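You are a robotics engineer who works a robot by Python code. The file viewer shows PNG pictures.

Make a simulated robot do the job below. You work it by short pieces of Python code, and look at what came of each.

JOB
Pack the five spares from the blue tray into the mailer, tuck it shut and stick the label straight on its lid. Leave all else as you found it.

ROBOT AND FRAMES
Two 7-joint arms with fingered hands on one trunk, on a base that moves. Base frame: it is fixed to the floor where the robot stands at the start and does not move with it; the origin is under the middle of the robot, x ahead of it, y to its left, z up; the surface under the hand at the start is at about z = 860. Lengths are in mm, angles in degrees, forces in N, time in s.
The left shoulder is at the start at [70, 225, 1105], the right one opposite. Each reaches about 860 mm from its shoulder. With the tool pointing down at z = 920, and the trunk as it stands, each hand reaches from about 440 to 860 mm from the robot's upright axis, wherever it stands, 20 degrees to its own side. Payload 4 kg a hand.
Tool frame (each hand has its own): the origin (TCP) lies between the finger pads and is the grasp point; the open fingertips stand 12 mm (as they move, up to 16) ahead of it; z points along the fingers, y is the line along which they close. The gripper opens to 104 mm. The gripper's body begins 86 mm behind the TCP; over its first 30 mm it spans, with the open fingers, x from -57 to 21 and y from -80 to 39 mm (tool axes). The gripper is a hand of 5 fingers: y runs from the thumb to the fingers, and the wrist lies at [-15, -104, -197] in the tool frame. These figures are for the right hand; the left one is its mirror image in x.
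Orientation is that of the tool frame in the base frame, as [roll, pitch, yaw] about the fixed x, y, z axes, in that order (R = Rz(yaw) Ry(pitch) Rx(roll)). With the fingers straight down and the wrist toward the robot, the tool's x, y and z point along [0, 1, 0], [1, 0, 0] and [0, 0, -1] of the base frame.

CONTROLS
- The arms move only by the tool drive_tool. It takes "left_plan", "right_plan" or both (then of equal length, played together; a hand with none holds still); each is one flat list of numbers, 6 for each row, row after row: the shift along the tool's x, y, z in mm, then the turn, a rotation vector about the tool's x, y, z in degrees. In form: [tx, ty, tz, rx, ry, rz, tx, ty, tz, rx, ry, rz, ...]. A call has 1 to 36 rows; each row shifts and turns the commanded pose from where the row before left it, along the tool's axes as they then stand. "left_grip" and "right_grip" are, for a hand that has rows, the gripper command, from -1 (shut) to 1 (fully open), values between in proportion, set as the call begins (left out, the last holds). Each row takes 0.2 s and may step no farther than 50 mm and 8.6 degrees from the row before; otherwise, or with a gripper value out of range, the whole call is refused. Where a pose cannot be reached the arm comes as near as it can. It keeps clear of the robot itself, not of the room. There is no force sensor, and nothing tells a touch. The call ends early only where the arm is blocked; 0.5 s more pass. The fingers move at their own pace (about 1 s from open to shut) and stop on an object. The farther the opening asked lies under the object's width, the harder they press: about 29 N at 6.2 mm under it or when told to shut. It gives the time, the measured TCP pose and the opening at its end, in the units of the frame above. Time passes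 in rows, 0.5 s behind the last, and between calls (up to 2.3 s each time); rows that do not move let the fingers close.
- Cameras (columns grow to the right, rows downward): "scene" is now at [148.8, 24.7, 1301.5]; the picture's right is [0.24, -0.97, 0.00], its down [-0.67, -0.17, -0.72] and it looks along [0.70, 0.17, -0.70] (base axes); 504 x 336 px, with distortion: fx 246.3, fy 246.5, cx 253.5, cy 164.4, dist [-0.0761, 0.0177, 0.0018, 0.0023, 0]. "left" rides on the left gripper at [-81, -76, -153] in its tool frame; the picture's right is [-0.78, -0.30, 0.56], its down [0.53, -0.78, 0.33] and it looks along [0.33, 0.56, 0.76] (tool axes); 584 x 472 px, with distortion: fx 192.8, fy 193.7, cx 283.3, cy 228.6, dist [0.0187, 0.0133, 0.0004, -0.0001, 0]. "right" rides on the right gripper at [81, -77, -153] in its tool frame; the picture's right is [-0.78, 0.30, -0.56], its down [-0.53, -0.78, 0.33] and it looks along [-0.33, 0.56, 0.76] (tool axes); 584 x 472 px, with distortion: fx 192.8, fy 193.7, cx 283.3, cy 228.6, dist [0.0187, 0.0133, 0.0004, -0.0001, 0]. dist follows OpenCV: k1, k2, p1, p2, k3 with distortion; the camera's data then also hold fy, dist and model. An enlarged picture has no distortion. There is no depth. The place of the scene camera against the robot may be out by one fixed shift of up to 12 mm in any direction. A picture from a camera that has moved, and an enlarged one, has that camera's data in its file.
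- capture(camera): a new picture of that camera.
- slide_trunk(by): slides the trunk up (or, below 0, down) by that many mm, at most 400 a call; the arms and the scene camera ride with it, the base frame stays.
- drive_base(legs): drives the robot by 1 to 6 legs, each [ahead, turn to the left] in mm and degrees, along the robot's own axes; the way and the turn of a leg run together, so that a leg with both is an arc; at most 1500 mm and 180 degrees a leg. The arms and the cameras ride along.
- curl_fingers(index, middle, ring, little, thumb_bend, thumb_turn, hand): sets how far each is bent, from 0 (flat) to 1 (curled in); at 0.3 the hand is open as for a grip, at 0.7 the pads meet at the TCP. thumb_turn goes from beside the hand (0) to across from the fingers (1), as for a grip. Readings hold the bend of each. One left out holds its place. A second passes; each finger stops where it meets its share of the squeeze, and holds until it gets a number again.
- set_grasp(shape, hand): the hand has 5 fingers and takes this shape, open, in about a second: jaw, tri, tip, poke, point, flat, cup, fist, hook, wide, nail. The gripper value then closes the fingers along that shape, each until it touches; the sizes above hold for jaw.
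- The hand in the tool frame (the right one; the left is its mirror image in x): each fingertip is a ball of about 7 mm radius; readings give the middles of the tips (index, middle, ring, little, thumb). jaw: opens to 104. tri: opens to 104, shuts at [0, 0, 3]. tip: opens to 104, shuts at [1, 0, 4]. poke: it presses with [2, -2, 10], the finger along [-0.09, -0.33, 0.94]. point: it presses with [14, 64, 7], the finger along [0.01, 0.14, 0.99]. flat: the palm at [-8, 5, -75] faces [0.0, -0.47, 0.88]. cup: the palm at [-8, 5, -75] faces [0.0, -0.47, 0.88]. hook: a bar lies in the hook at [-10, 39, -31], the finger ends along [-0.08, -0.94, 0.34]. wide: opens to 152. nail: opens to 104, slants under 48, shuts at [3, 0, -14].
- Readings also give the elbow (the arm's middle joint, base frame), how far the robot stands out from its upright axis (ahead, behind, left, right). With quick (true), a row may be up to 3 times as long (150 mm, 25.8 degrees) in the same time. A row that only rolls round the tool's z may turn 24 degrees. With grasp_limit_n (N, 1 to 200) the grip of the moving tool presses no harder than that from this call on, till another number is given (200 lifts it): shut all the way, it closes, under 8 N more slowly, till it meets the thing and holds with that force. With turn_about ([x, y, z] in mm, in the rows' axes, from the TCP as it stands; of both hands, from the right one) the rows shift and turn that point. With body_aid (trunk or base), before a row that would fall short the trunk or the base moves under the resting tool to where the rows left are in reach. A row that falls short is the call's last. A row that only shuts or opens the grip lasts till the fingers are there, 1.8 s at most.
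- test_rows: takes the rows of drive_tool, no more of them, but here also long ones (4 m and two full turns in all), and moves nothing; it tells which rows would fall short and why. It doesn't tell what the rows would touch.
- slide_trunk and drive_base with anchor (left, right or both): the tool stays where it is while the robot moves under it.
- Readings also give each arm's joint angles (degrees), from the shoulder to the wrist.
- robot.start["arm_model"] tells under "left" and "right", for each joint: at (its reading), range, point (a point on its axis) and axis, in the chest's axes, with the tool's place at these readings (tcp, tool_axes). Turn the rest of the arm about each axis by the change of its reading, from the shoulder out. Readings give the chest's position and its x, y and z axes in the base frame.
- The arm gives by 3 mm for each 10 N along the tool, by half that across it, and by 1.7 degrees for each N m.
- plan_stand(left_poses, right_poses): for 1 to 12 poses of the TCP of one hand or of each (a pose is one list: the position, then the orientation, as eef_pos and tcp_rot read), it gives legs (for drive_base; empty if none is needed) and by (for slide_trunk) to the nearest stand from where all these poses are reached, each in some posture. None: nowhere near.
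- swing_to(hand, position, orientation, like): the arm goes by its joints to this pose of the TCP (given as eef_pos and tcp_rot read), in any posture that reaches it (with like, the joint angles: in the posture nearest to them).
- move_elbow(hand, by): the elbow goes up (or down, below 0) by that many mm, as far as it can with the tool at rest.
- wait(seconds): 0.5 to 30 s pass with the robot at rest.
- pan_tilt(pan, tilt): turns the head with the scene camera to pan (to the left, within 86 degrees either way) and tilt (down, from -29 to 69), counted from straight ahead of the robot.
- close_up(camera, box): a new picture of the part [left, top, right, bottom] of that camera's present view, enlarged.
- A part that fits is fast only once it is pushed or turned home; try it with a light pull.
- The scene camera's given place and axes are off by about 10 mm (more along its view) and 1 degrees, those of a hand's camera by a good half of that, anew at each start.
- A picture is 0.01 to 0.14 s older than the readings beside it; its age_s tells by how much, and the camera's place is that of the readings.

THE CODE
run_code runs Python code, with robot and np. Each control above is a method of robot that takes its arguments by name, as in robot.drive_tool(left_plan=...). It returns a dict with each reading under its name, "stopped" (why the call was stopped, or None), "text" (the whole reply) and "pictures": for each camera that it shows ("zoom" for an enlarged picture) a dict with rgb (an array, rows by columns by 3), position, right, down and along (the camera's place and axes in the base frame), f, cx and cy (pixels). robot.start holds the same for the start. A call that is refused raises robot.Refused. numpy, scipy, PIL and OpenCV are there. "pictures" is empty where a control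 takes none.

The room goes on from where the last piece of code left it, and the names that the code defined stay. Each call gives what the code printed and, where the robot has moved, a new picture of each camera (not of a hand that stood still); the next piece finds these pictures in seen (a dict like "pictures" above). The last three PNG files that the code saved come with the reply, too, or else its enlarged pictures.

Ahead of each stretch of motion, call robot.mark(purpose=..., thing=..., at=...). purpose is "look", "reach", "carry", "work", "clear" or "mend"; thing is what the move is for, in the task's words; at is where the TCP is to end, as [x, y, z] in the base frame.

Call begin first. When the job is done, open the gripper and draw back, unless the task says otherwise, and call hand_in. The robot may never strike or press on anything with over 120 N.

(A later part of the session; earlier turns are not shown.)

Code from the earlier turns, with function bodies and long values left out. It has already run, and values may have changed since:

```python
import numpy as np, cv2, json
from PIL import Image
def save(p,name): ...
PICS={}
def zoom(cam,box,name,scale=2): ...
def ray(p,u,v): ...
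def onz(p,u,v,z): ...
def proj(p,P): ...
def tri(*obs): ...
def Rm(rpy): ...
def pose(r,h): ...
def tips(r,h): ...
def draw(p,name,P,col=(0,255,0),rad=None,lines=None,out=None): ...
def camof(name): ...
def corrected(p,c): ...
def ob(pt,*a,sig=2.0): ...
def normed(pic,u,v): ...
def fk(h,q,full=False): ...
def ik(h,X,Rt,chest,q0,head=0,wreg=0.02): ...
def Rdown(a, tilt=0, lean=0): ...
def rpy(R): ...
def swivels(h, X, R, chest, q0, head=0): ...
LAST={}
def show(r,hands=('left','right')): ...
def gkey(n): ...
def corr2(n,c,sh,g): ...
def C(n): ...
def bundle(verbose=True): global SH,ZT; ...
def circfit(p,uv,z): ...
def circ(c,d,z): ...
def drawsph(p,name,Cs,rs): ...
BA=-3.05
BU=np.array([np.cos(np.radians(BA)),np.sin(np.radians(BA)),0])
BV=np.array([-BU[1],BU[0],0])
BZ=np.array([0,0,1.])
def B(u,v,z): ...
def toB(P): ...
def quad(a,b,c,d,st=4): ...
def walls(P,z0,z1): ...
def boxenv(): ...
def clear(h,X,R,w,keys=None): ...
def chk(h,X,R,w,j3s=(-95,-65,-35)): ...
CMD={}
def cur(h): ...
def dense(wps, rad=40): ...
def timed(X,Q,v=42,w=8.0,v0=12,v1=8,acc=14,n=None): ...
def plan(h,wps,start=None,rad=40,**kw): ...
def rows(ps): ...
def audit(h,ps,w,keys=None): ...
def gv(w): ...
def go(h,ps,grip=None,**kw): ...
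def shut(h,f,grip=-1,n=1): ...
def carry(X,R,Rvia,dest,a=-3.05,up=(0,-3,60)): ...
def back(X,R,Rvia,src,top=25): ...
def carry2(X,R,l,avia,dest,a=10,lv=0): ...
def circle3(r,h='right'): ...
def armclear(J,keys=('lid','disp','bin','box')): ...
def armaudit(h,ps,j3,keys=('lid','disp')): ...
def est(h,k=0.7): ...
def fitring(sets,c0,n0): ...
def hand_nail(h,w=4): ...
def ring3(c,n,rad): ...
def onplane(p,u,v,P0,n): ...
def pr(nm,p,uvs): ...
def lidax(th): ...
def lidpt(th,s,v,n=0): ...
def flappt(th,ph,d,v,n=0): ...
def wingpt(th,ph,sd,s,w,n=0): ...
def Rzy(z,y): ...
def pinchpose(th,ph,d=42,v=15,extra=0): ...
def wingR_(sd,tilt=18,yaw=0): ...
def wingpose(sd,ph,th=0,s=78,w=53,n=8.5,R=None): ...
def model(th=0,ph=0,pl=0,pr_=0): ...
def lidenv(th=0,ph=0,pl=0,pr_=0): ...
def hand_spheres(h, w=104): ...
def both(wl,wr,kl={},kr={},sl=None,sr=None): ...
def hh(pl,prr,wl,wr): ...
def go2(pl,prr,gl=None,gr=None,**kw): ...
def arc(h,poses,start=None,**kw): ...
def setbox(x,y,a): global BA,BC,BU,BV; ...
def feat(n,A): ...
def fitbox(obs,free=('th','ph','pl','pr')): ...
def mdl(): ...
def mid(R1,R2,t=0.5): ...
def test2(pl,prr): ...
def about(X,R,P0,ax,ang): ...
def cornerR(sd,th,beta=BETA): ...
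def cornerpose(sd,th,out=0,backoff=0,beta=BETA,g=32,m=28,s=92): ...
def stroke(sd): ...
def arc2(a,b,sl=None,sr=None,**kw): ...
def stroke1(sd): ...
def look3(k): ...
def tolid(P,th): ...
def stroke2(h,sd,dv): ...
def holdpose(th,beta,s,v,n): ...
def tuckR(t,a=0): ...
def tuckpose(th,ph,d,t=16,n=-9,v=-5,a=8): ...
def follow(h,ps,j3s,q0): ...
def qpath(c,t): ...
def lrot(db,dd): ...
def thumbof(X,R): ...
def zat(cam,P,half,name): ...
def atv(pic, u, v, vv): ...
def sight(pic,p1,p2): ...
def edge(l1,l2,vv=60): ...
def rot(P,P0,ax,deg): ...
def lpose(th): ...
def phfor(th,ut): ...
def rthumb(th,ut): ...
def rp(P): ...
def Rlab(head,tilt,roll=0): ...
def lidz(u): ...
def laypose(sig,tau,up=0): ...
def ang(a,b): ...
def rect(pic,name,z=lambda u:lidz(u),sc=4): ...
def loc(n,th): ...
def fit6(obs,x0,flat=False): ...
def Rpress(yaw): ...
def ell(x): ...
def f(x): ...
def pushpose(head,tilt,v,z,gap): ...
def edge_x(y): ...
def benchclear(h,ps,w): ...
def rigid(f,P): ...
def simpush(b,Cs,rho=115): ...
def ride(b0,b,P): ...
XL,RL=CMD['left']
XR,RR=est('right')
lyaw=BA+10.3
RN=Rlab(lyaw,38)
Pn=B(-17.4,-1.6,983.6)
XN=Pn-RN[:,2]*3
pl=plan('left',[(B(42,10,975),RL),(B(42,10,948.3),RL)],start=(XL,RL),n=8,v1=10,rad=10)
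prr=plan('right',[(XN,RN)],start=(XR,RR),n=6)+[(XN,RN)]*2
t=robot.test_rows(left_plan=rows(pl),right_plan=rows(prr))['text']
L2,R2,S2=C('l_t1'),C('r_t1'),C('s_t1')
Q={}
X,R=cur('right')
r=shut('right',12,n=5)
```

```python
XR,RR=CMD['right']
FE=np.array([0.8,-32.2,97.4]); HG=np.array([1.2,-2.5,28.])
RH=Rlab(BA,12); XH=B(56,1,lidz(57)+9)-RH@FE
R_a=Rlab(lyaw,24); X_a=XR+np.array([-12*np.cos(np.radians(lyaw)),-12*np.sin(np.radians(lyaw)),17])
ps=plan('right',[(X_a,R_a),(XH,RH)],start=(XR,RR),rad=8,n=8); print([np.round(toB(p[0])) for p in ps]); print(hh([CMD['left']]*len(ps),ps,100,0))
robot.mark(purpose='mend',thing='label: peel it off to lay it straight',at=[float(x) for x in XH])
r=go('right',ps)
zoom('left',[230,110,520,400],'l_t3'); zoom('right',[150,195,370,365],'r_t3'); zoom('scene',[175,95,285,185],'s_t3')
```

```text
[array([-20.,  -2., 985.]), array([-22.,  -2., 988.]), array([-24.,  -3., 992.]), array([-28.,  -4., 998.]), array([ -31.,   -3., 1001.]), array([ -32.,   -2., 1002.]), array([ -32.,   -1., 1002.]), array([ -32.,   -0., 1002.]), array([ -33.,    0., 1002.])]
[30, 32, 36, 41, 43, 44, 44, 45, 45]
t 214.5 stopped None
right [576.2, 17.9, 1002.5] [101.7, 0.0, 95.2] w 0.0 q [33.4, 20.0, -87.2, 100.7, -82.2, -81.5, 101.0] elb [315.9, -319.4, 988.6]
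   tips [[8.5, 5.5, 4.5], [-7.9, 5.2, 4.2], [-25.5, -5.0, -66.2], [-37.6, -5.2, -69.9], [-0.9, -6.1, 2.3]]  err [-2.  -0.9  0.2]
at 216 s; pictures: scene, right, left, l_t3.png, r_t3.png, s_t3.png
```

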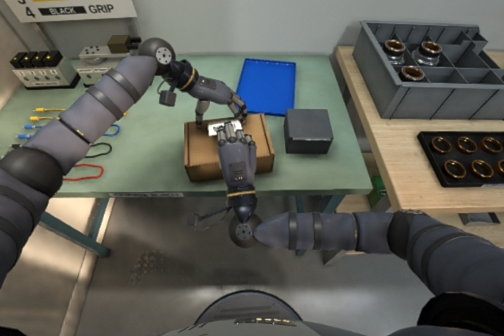

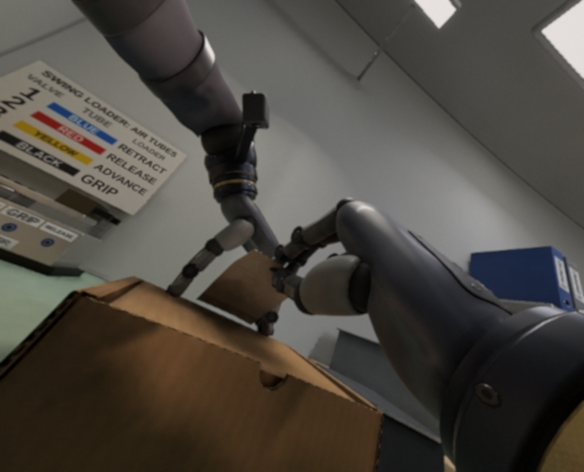

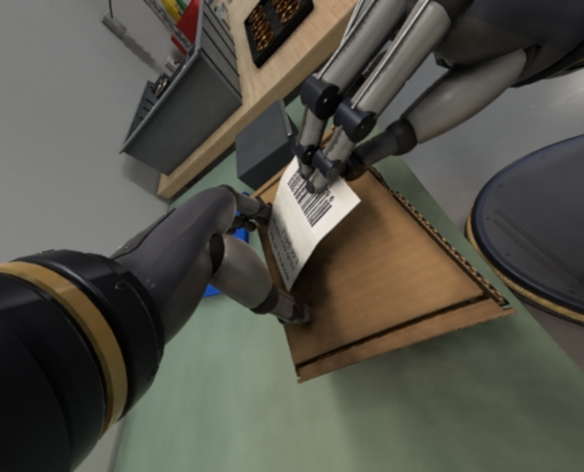

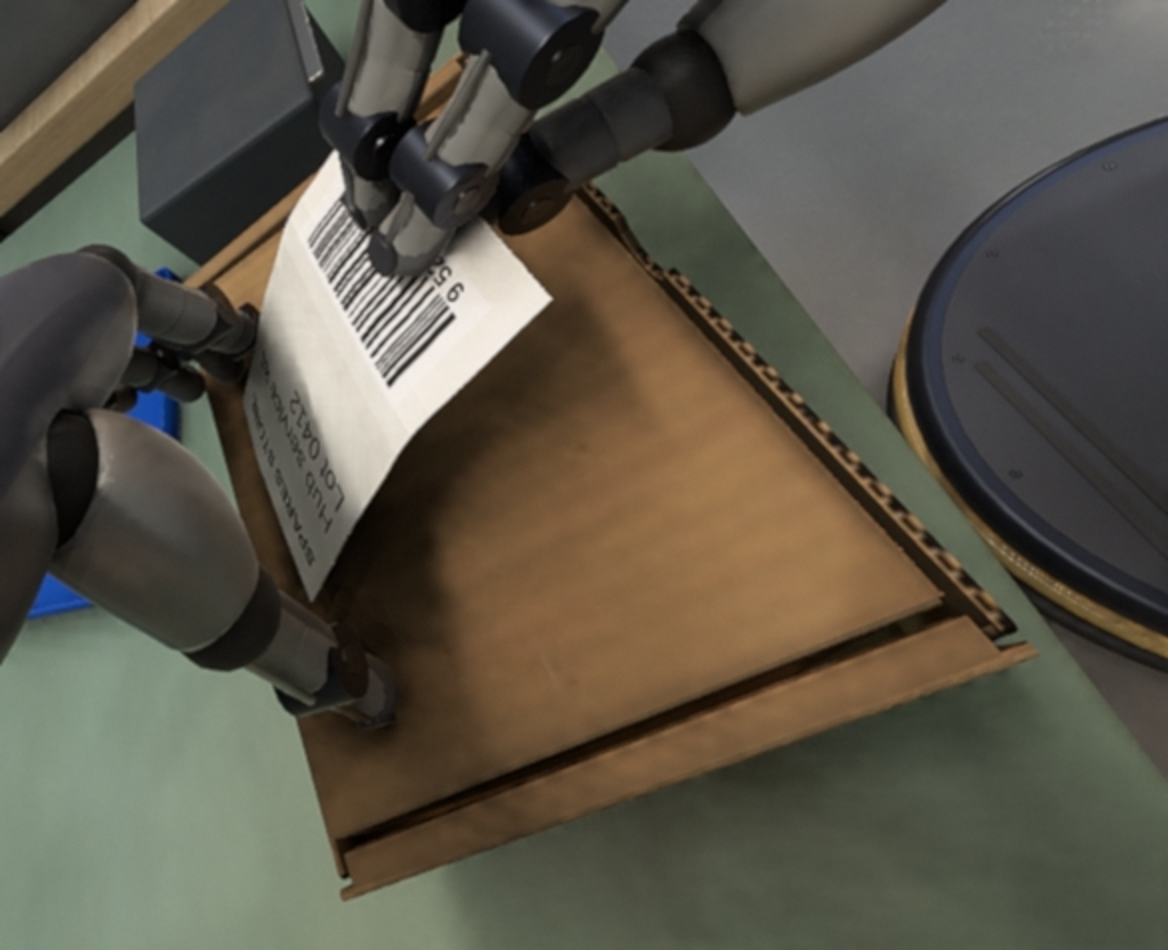

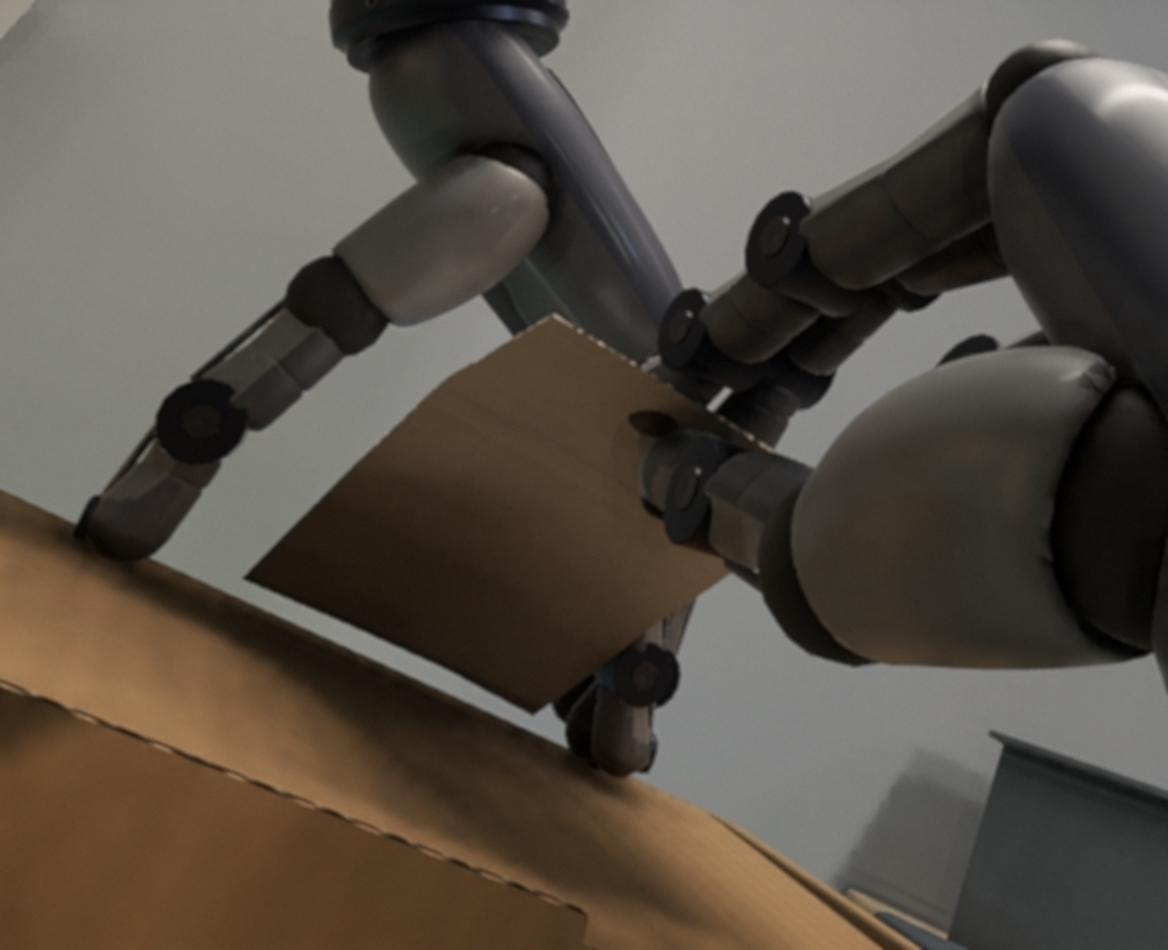

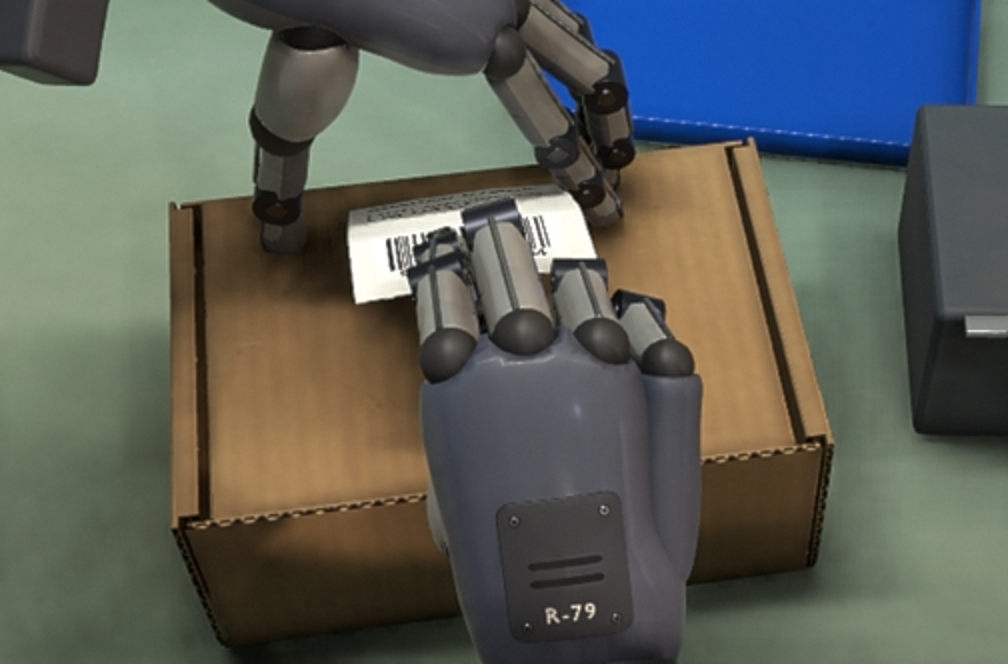

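```python
L2,R2,S2=C('l_t3'),C('r_t3'),C('s_t3'); X,R=cur('right')
obs=[('s_t3','BtL',169,203),('s_t3','BtR',752,138),('s_t3','FtL',171,530),('s_t3','FtR',835,442),('s_t3','FbL',223,647),('s_t3','FbR',818,567),('l_t3','BtL',344,899),('l_t3','FtL',1037,657),('l_t3','FtR',462,54)]
x6=fit6(obs,np.array([610,21,861,0,0,5,92.]),flat=True); setbox(x6[0],x6[1],x6[5]); lidenv(92,88,90,90); Q={}
for n,o in dict(BL=[(L2,553,300),(R2,554,314),(S2,356,303)],HL=[(L2,415,432),(R2,443,383),(S2,348,245)],TL=[(L2,311,602),(R2,244,578)],TR=[(L2,244,398),(R2,535,714)]).items():
    P,e=tri(*o); Q[n]=toB(P); print(n,toB(P),e,'tool',R.T@(P-X))
d=Q['TL']-Q['TR']; print('far edge yaw',np.degrees(np.arctan2(-d[0],d[1])),'roll',np.degrees(np.arctan2(d[2],d[1])))
d=Q['TL']-Q['BL']; print('side yaw',np.degrees(np.arctan2(d[1],d[0])))
print('lid corners',toB(onz(L2,944,598,937)),toB(onz(L2,338,843,942)),toB(onz(S2,200,203,942)),toB(onz(S2,725,143,942)),toB(onz(S2,210,514,937)),toB(onz(S2,795,440,937)))
```

```text
pos [609.8  20.5 861. ] rpy [ 0.  -0.   5.4] th 92.0 res [0.4 0.8 1.3 0.4 1.1 0.6 2.3 0.9 1.2]
BL [ -43.2   40.  1004. ] [1.2, 1.2, 0.1] tool [39.4 -0.5 -9.7]
HL [ -8.3  41.5 992.3] [1.8, 1.6, 0.6] tool [41.  -4.9 26.7]
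TL [ 51.5  43.8 946. ] [1.2, 1.2] tool [ 43.6 -38.1  94.7]
TR [ 52.2 -30.6 946.1] [1.8, 1.8] tool [-30.9 -37.7  95.7]
far edge yaw 0.520771460103393 roll -0.0998344335291877
side yaw 2.2965043497228605
lid corners [-69.6  96.5 937. ] [ 67.3  97.3 942. ] [ 69.2  98.4 942. ] [ 69.8 -97.9 942. ] [-67.2  98.5 937. ] [-67.9 -97.1 937. ]
at 216 s; pictures: none, as the robot has not moved
```

```python
XR,RR=CMD['right']; X,R=cur('right'); off=XR-(X+XR)/2
HGx=np.array([2.6,-4.0,27.5]); hd=BA-2.0
F=B(57.5,2.8,lidz(57)+0.3)
def laypose2(sig,tau,up=0,hd=hd,dv=0):
    R=Rlab(hd,tau); s=np.radians(sig); Hn=F+75.7*(-np.cos(s)*BU+np.sin(s)*BZ)+up*BZ+dv*BV
    return Hn-R@HGx+off,R
ps=[(XR,RR),laypose2(37.5,12,4,BA-1.2),laypose2(37.2,12.5,1)]+[laypose2(s,t) for s,t in ((33,15),(27,20),(20,26),(14,31),(10,34.5),(8.5,35.5))]
print([toB(p[0]) for p in ps])
robot.mark(purpose='mend',thing='label: lay it straight on the lid',at=[float(x) for x in ps[-1][0]])
r=go('right',ps)
zoom('left',[230,110,520,400],'l_u1'); rect('l_u1','rect_l'); zoom('right',[150,195,370,365],'r_u1'); zoom('scene',[175,95,285,185],'s_u1')
```

```text
[array([ -31.6,    1.4, 1002.3]), array([ -27.6,    1.1, 1001.4]), array([-27.8,   1.5, 998.4]), array([-30.6,   1.5, 993.9]), array([-33.5,   1.4, 989.3]), array([-35.6,   1.4, 983.3]), array([-36.5,   1.3, 977.6]), array([-36.5,   1.3, 973.7]), array([-36.5,   1.3, 972.1])]
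t 218.5 stopped None
right [573.8, 19.0, 972.6] [125.3, 0.0, 93.5] w 0.0 q [31.7, 19.7, -81.0, 111.2, -56.1, -80.3, 84.3] elb [307.7, -319.2, 984.2]
   tips [[8.5, 5.5, 4.5], [-7.9, 5.2, 4.2], [-24.9, -3.5, -65.3], [-36.1, -5.2, -69.7], [0.5, -6.6, 0.9]]  err [0.4 0.7 0.5]
at 221 s; pictures: scene, right, rect_l.png, r_u1.png, s_u1.png
```

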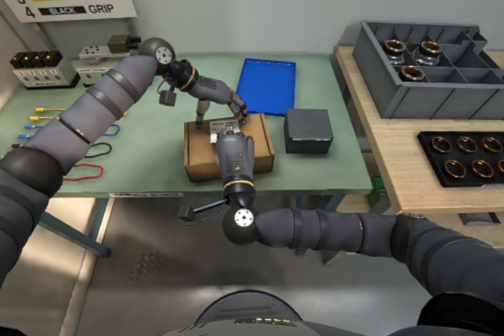

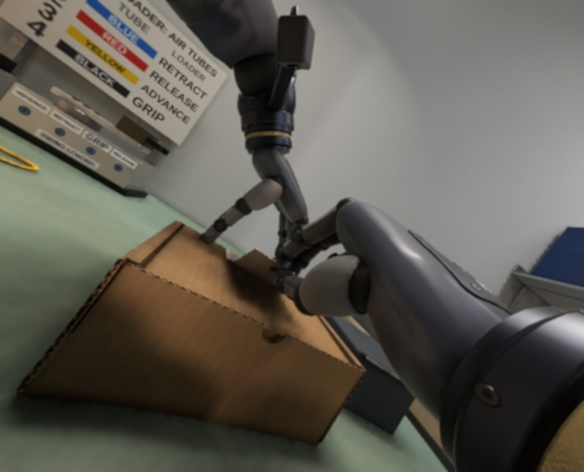

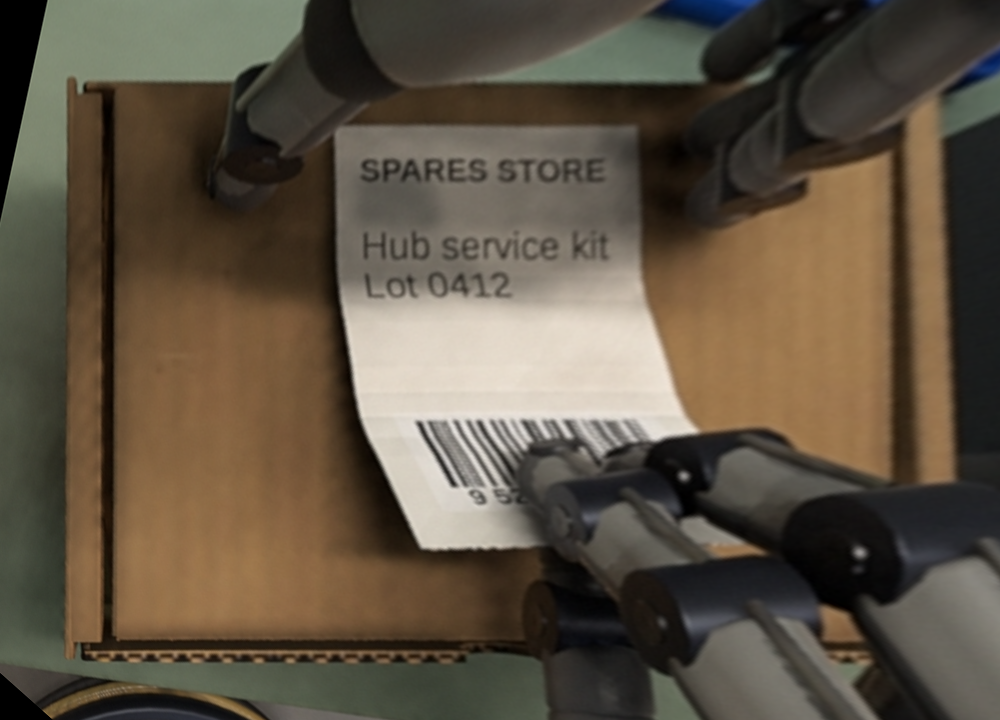

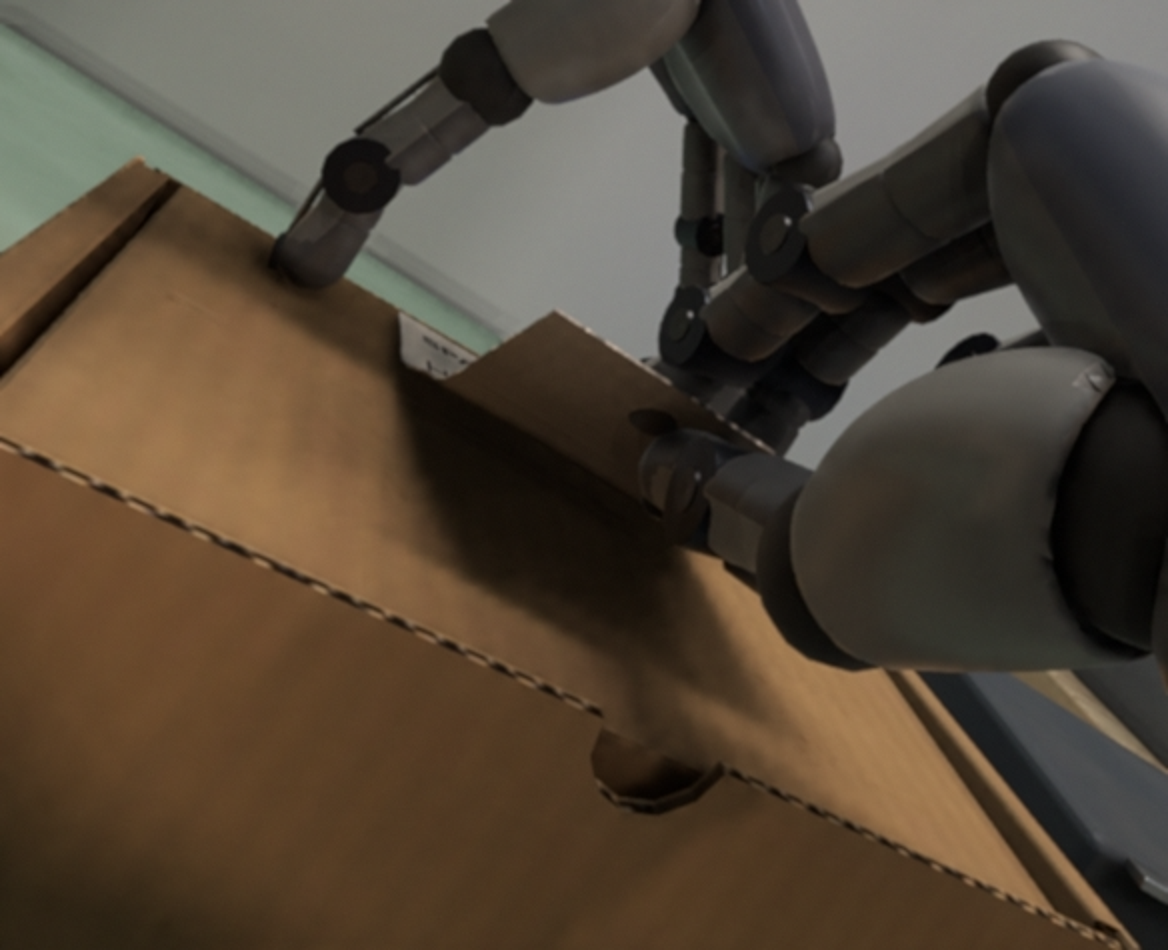

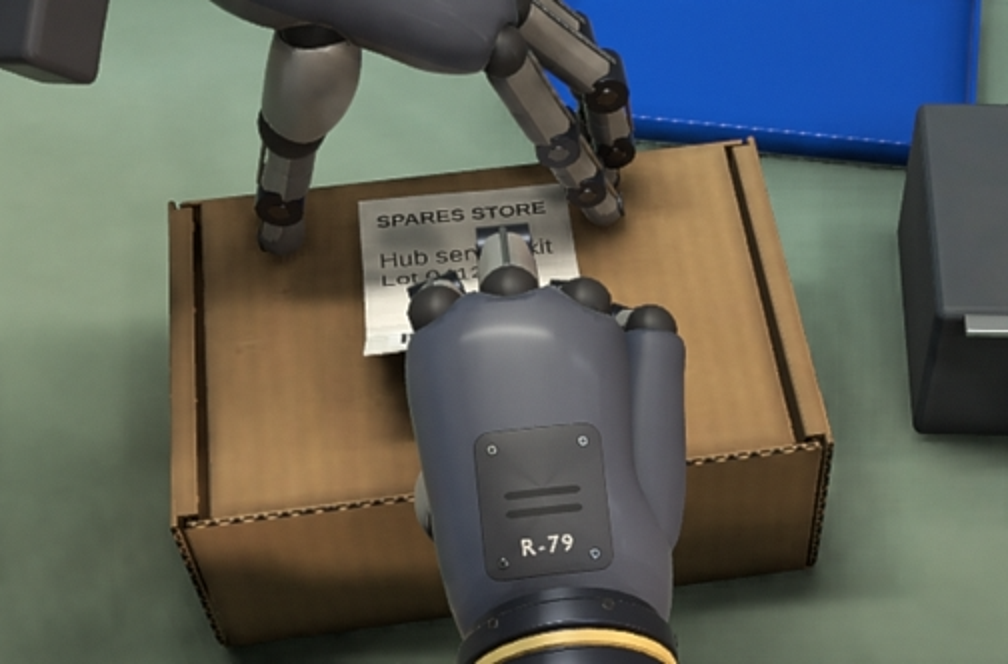

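```python
XR,RR=CMD['right']
robot.mark(purpose='mend',thing='label: let go of its end',at=[float(x) for x in XR])
r=go('right',[(XR,RR)]*4,gv(16))
zoom('left',[230,110,520,400],'l_u2'); rect('l_u2','rect_l'); zoom('left',[285,165,385,260],'l_u3'); zoom('right',[210,225,330,325],'r_u2')
```

```text
t 222.8 stopped None
right [574.1, 18.9, 972.6] [125.2, -0.1, 93.6] w 17.4 q [31.8, 19.7, -81.0, 111.2, -56.2, -80.3, 84.3] elb [307.7, -319.2, 984.2]
   tips [[7.8, 15.5, 3.8], [-9.4, 15.3, 3.5], [-24.7, -7.3, -55.9], [-35.4, -7.8, -62.4], [-0.3, -17.8, 2.6]]  err [0.7 0.6 0.5]
at 223 s; pictures: scene, right, rect_l.png, l_u3.png, r_u2.png
```

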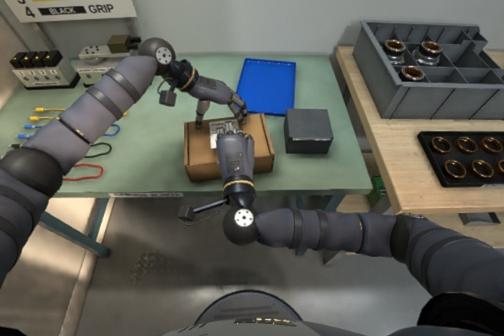

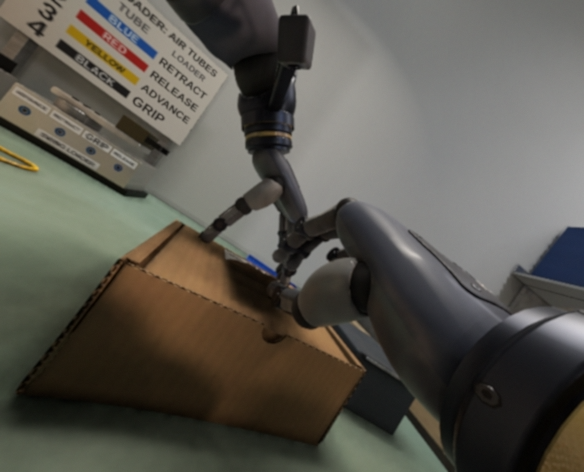

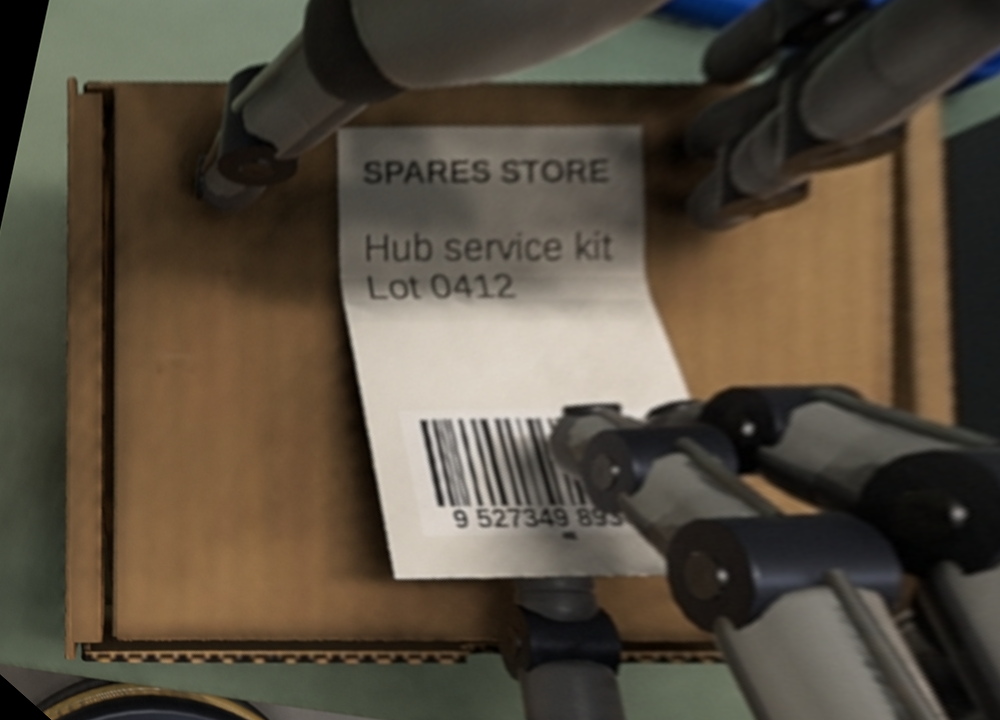

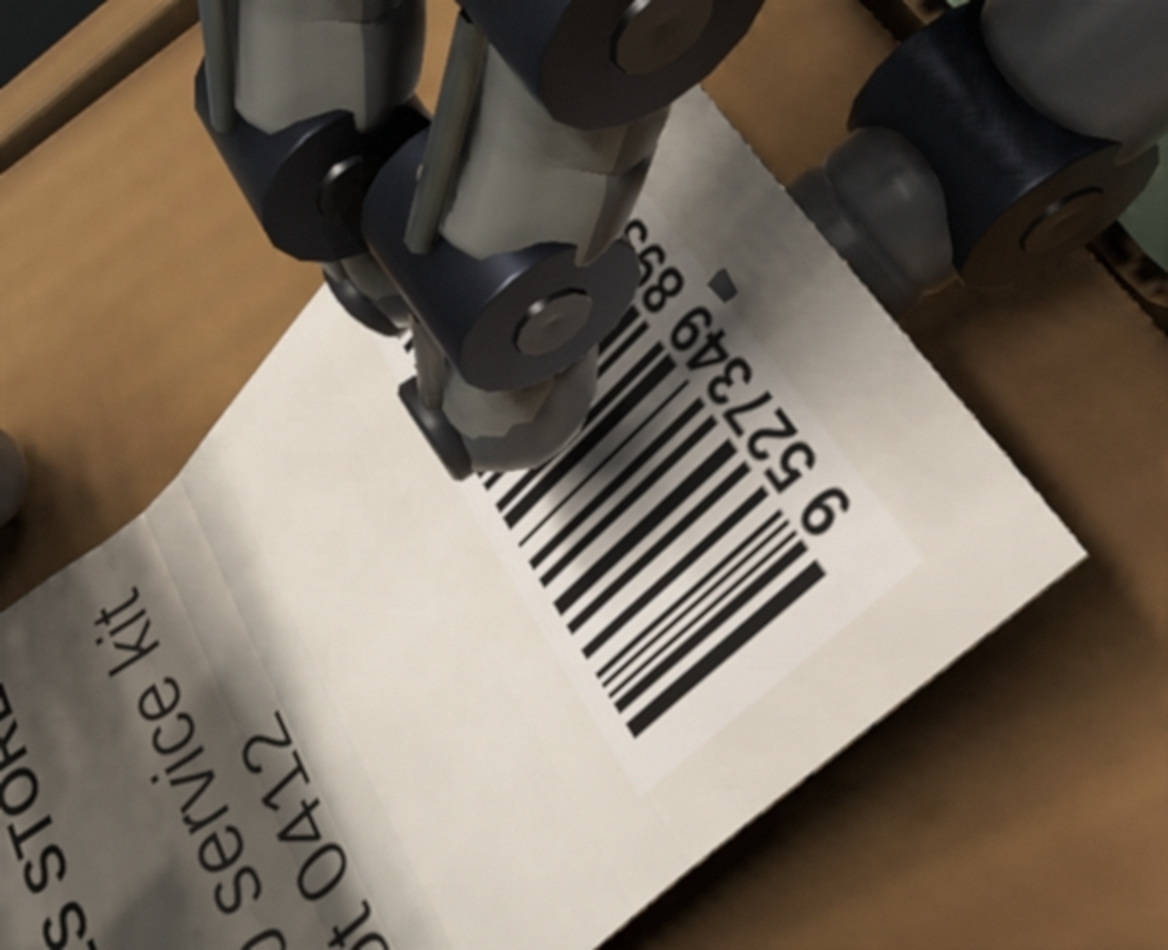

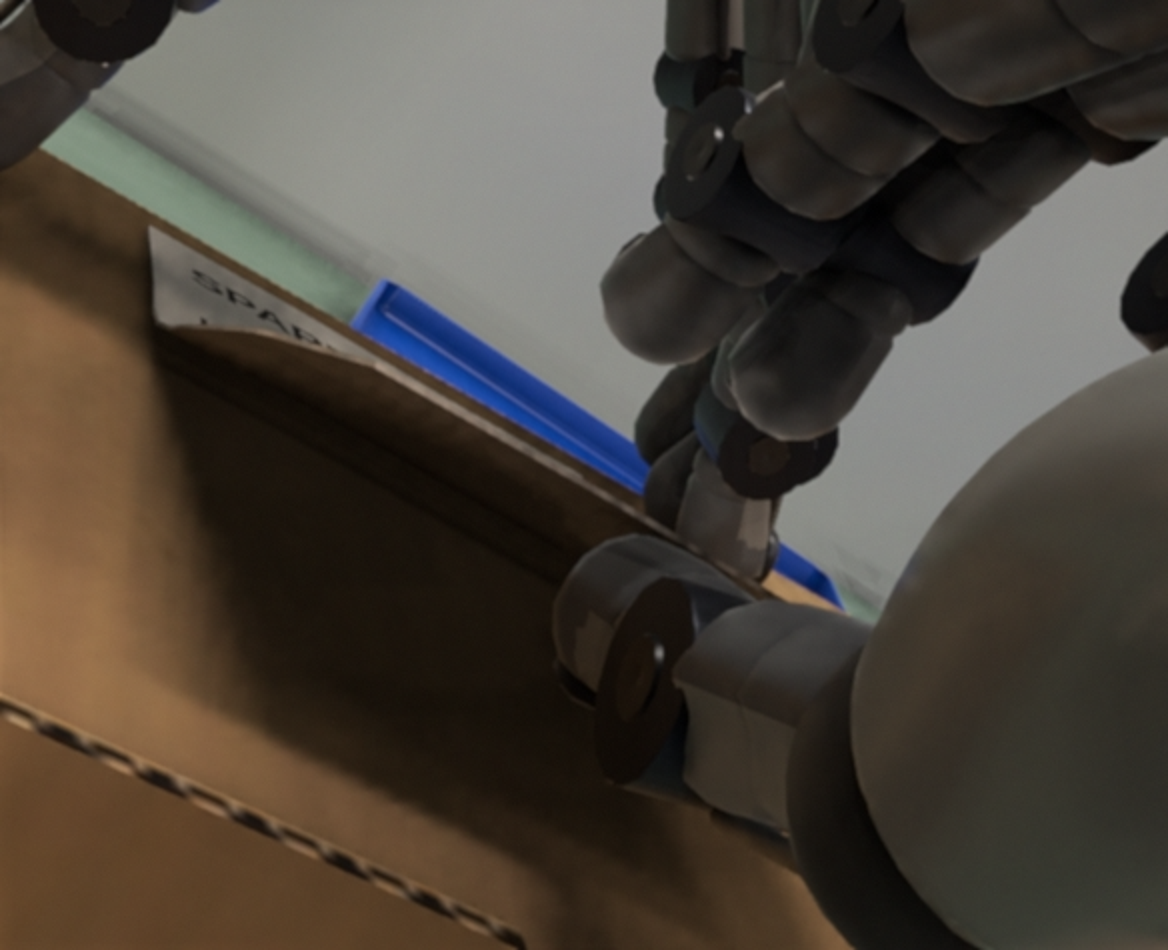

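```python
Image.fromarray(np.asarray(PICS['l_t1']['rgb']).astype(np.uint8)).crop((170,100,270,200)).resize((800,800),Image.BICUBIC).save('old_touch.png')
XL,RL=CMD['left']; Rl=Rpress(BA)
robot.mark(purpose='mend',thing='label: press it on',at=[float(x) for x in B(32,3,946.5)])
r=go('left',[(XL,RL),(XL+BZ*6,RL),(XL+BZ*14-BU*2,RL),(XL+BZ*18-BU*4-BV*2,RL)])
X1=CMD['left'][0]
ps=[(X1,RL),(B(35,5.5,966),RL),(B(33,4,965),RL),(B(32,3,962.5),RL),(B(32,3,958),RL),(B(32,3,953),RL),(B(32,3,949),RL),(B(32,3,946.5),RL),(B(32,3,946.5),RL)]
r=go('left',ps,gv(42)); print([toB(t) for t in tips(r,'left')])
zoom('left',[230,110,520,400],'l_v1'); rect('l_v1','rect_l'); import os; os.utime('old_touch.png')
```

```text
t 224.2 stopped None
left [647.8, 33.6, 967.7] [179.1, 0.1, 5.0] w 101.5 q [60.3, 21.9, -56.0, 75.9, 83.3, -74.2, -43.9] elb [416.1, 331.6, 1108.5]
   tips [[-5.6, 58.7, 3.4], [11.8, 58.5, 4.4], [27.3, 59.9, -0.4], [42.2, 57.3, -19.4], [-0.4, -60.2, 0.9]]  err [0.  0.5 1.4]
t 226.2 stopped None
left [639.9, 25.2, 951.2] [178.8, -0.1, 5.0] w 37.3 q [58.5, 21.7, -56.5, 76.8, 82.1, -72.5, -43.7] elb [409.5, 332.6, 1097.8]
   tips [[-6.2, 28.5, 4.3], [11.3, 26.2, 4.5], [26.8, 29.2, -0.5], [42.5, 29.2, -12.0], [-1.1, -22.0, 2.0]]  err [-1.5 -1.3  4.7]
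[array([ 24. , -26.7, 947.5]), array([ 41.5, -24.5, 947.3]), array([ 57. , -27.5, 952.4]), array([ 72.7, -27.4, 963.9]), array([ 29.5,  23.8, 948.7])]
at 226 s; pictures: scene, left, l_v1.png, rect_l.png, old_touch.png
```

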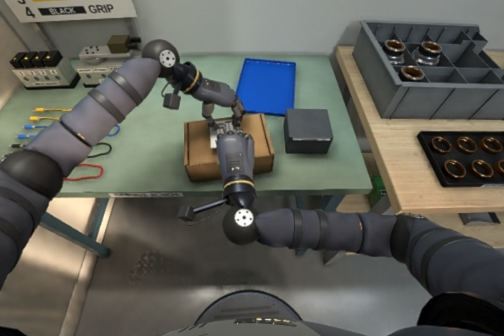

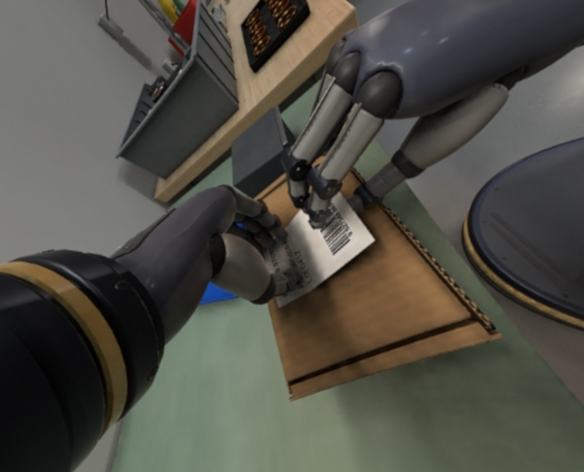

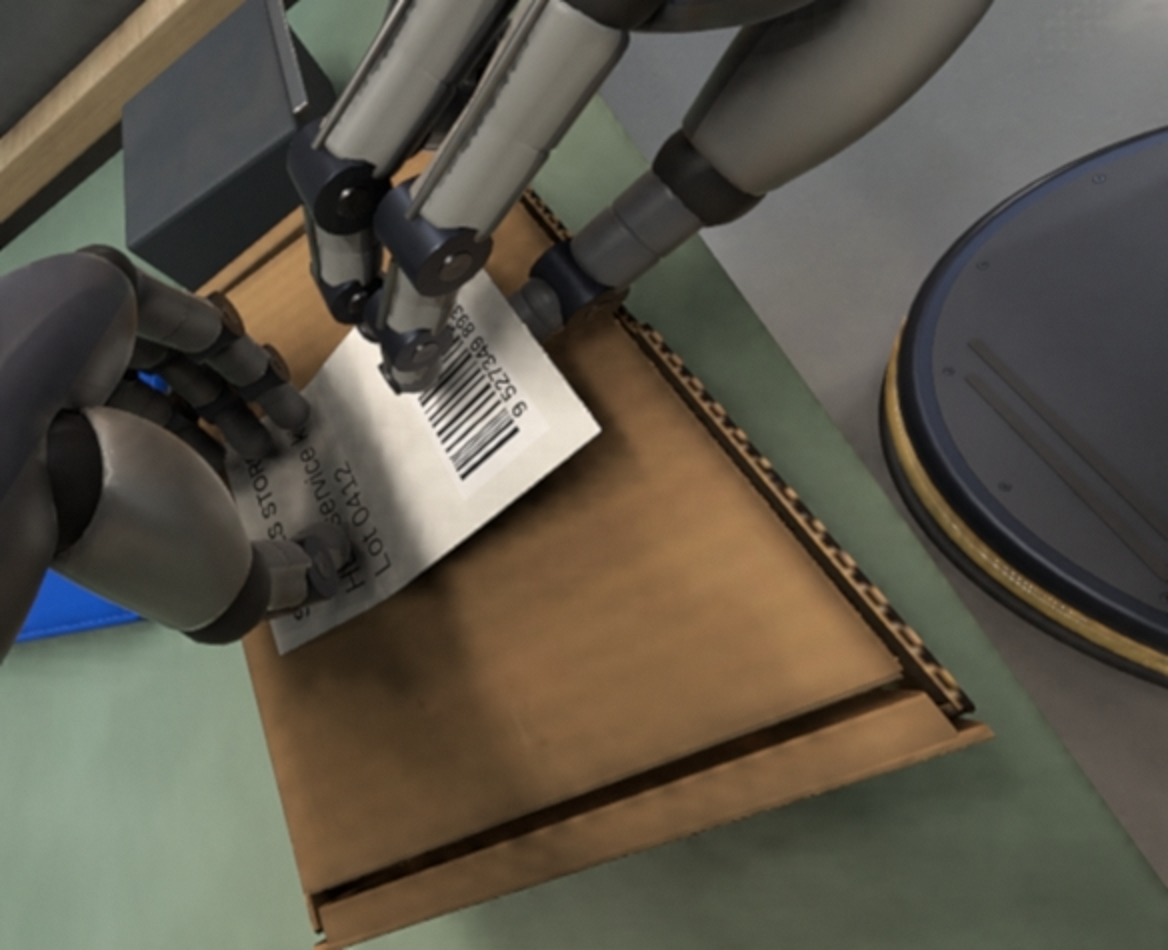

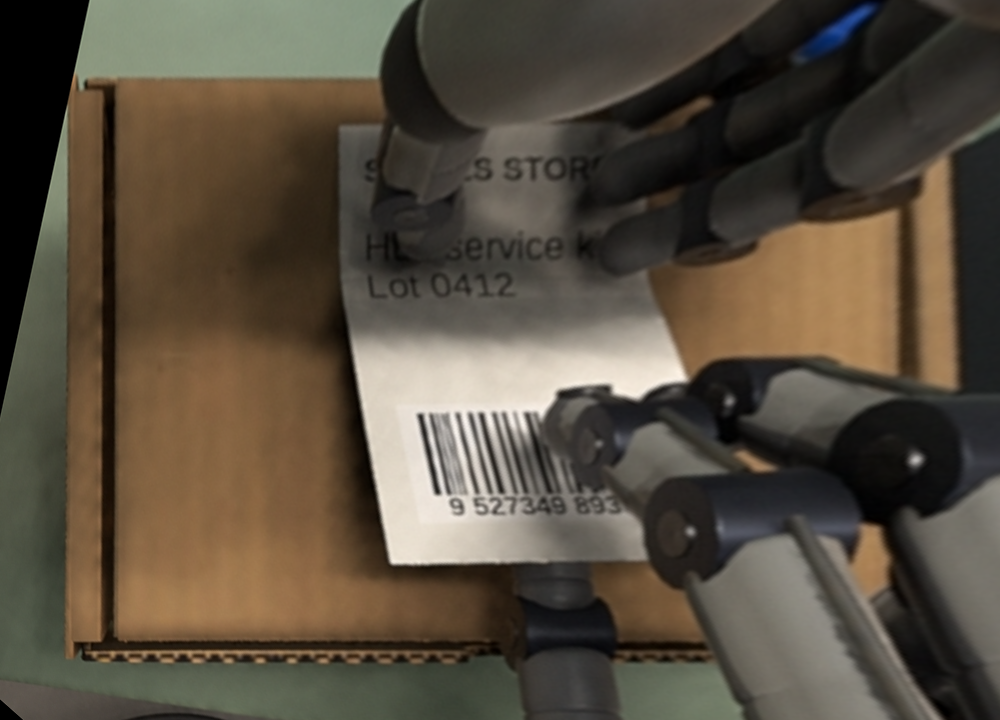

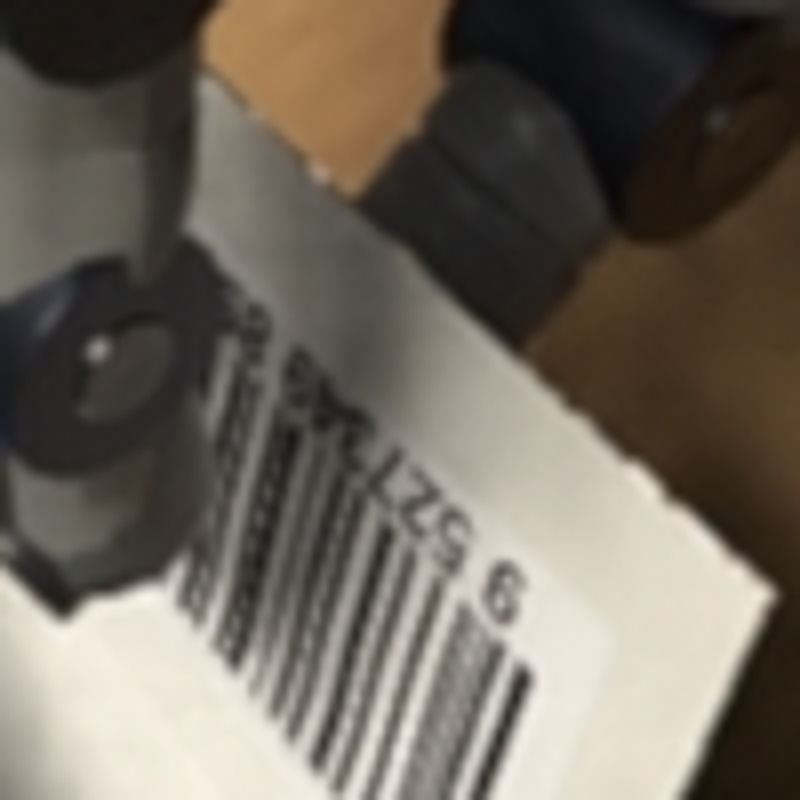

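```python
zoom('left',[300,165,400,260],'l_v2')
XR,RR=CMD['right']; d=-BU*np.cos(np.radians(12))+BZ*np.sin(np.radians(12))
robot.mark(purpose='clear',thing='label',at=[float(x) for x in XR+d*7])
r=go('right',[(XR,RR),(XR+d*2,RR),(XR+d*5,RR),(XR+d*7,RR)]); print(r['left_eef_pos'])
zoom('left',[300,165,400,260],'l_v3'); zoom('left',[230,110,520,400],'l_v4'); rect('l_v4','rect_l'); os.utime('l_v2.png'); os.utime('l_v3.png')
```

```text
t 228.0 stopped None
right [566.6, 16.6, 973.2] [125.2, -0.1, 93.6] w 16.3 q [31.1, 20.1, -81.2, 112.4, -56.7, -80.8, 83.9] elb [306.8, -321.8, 984.2]
   tips [[7.8, 15.5, 3.8], [-9.4, 15.3, 3.5], [-24.7, -7.3, -55.9], [-35.4, -7.8, -62.4], [-0.3, -16.3, 2.6]]  err [ 0.  -1.1 -0.4]
[640.0, 24.8, 951.8]
at 228 s; pictures: scene, right, left, rect_l.png, l_v2.png, l_v3.png
```

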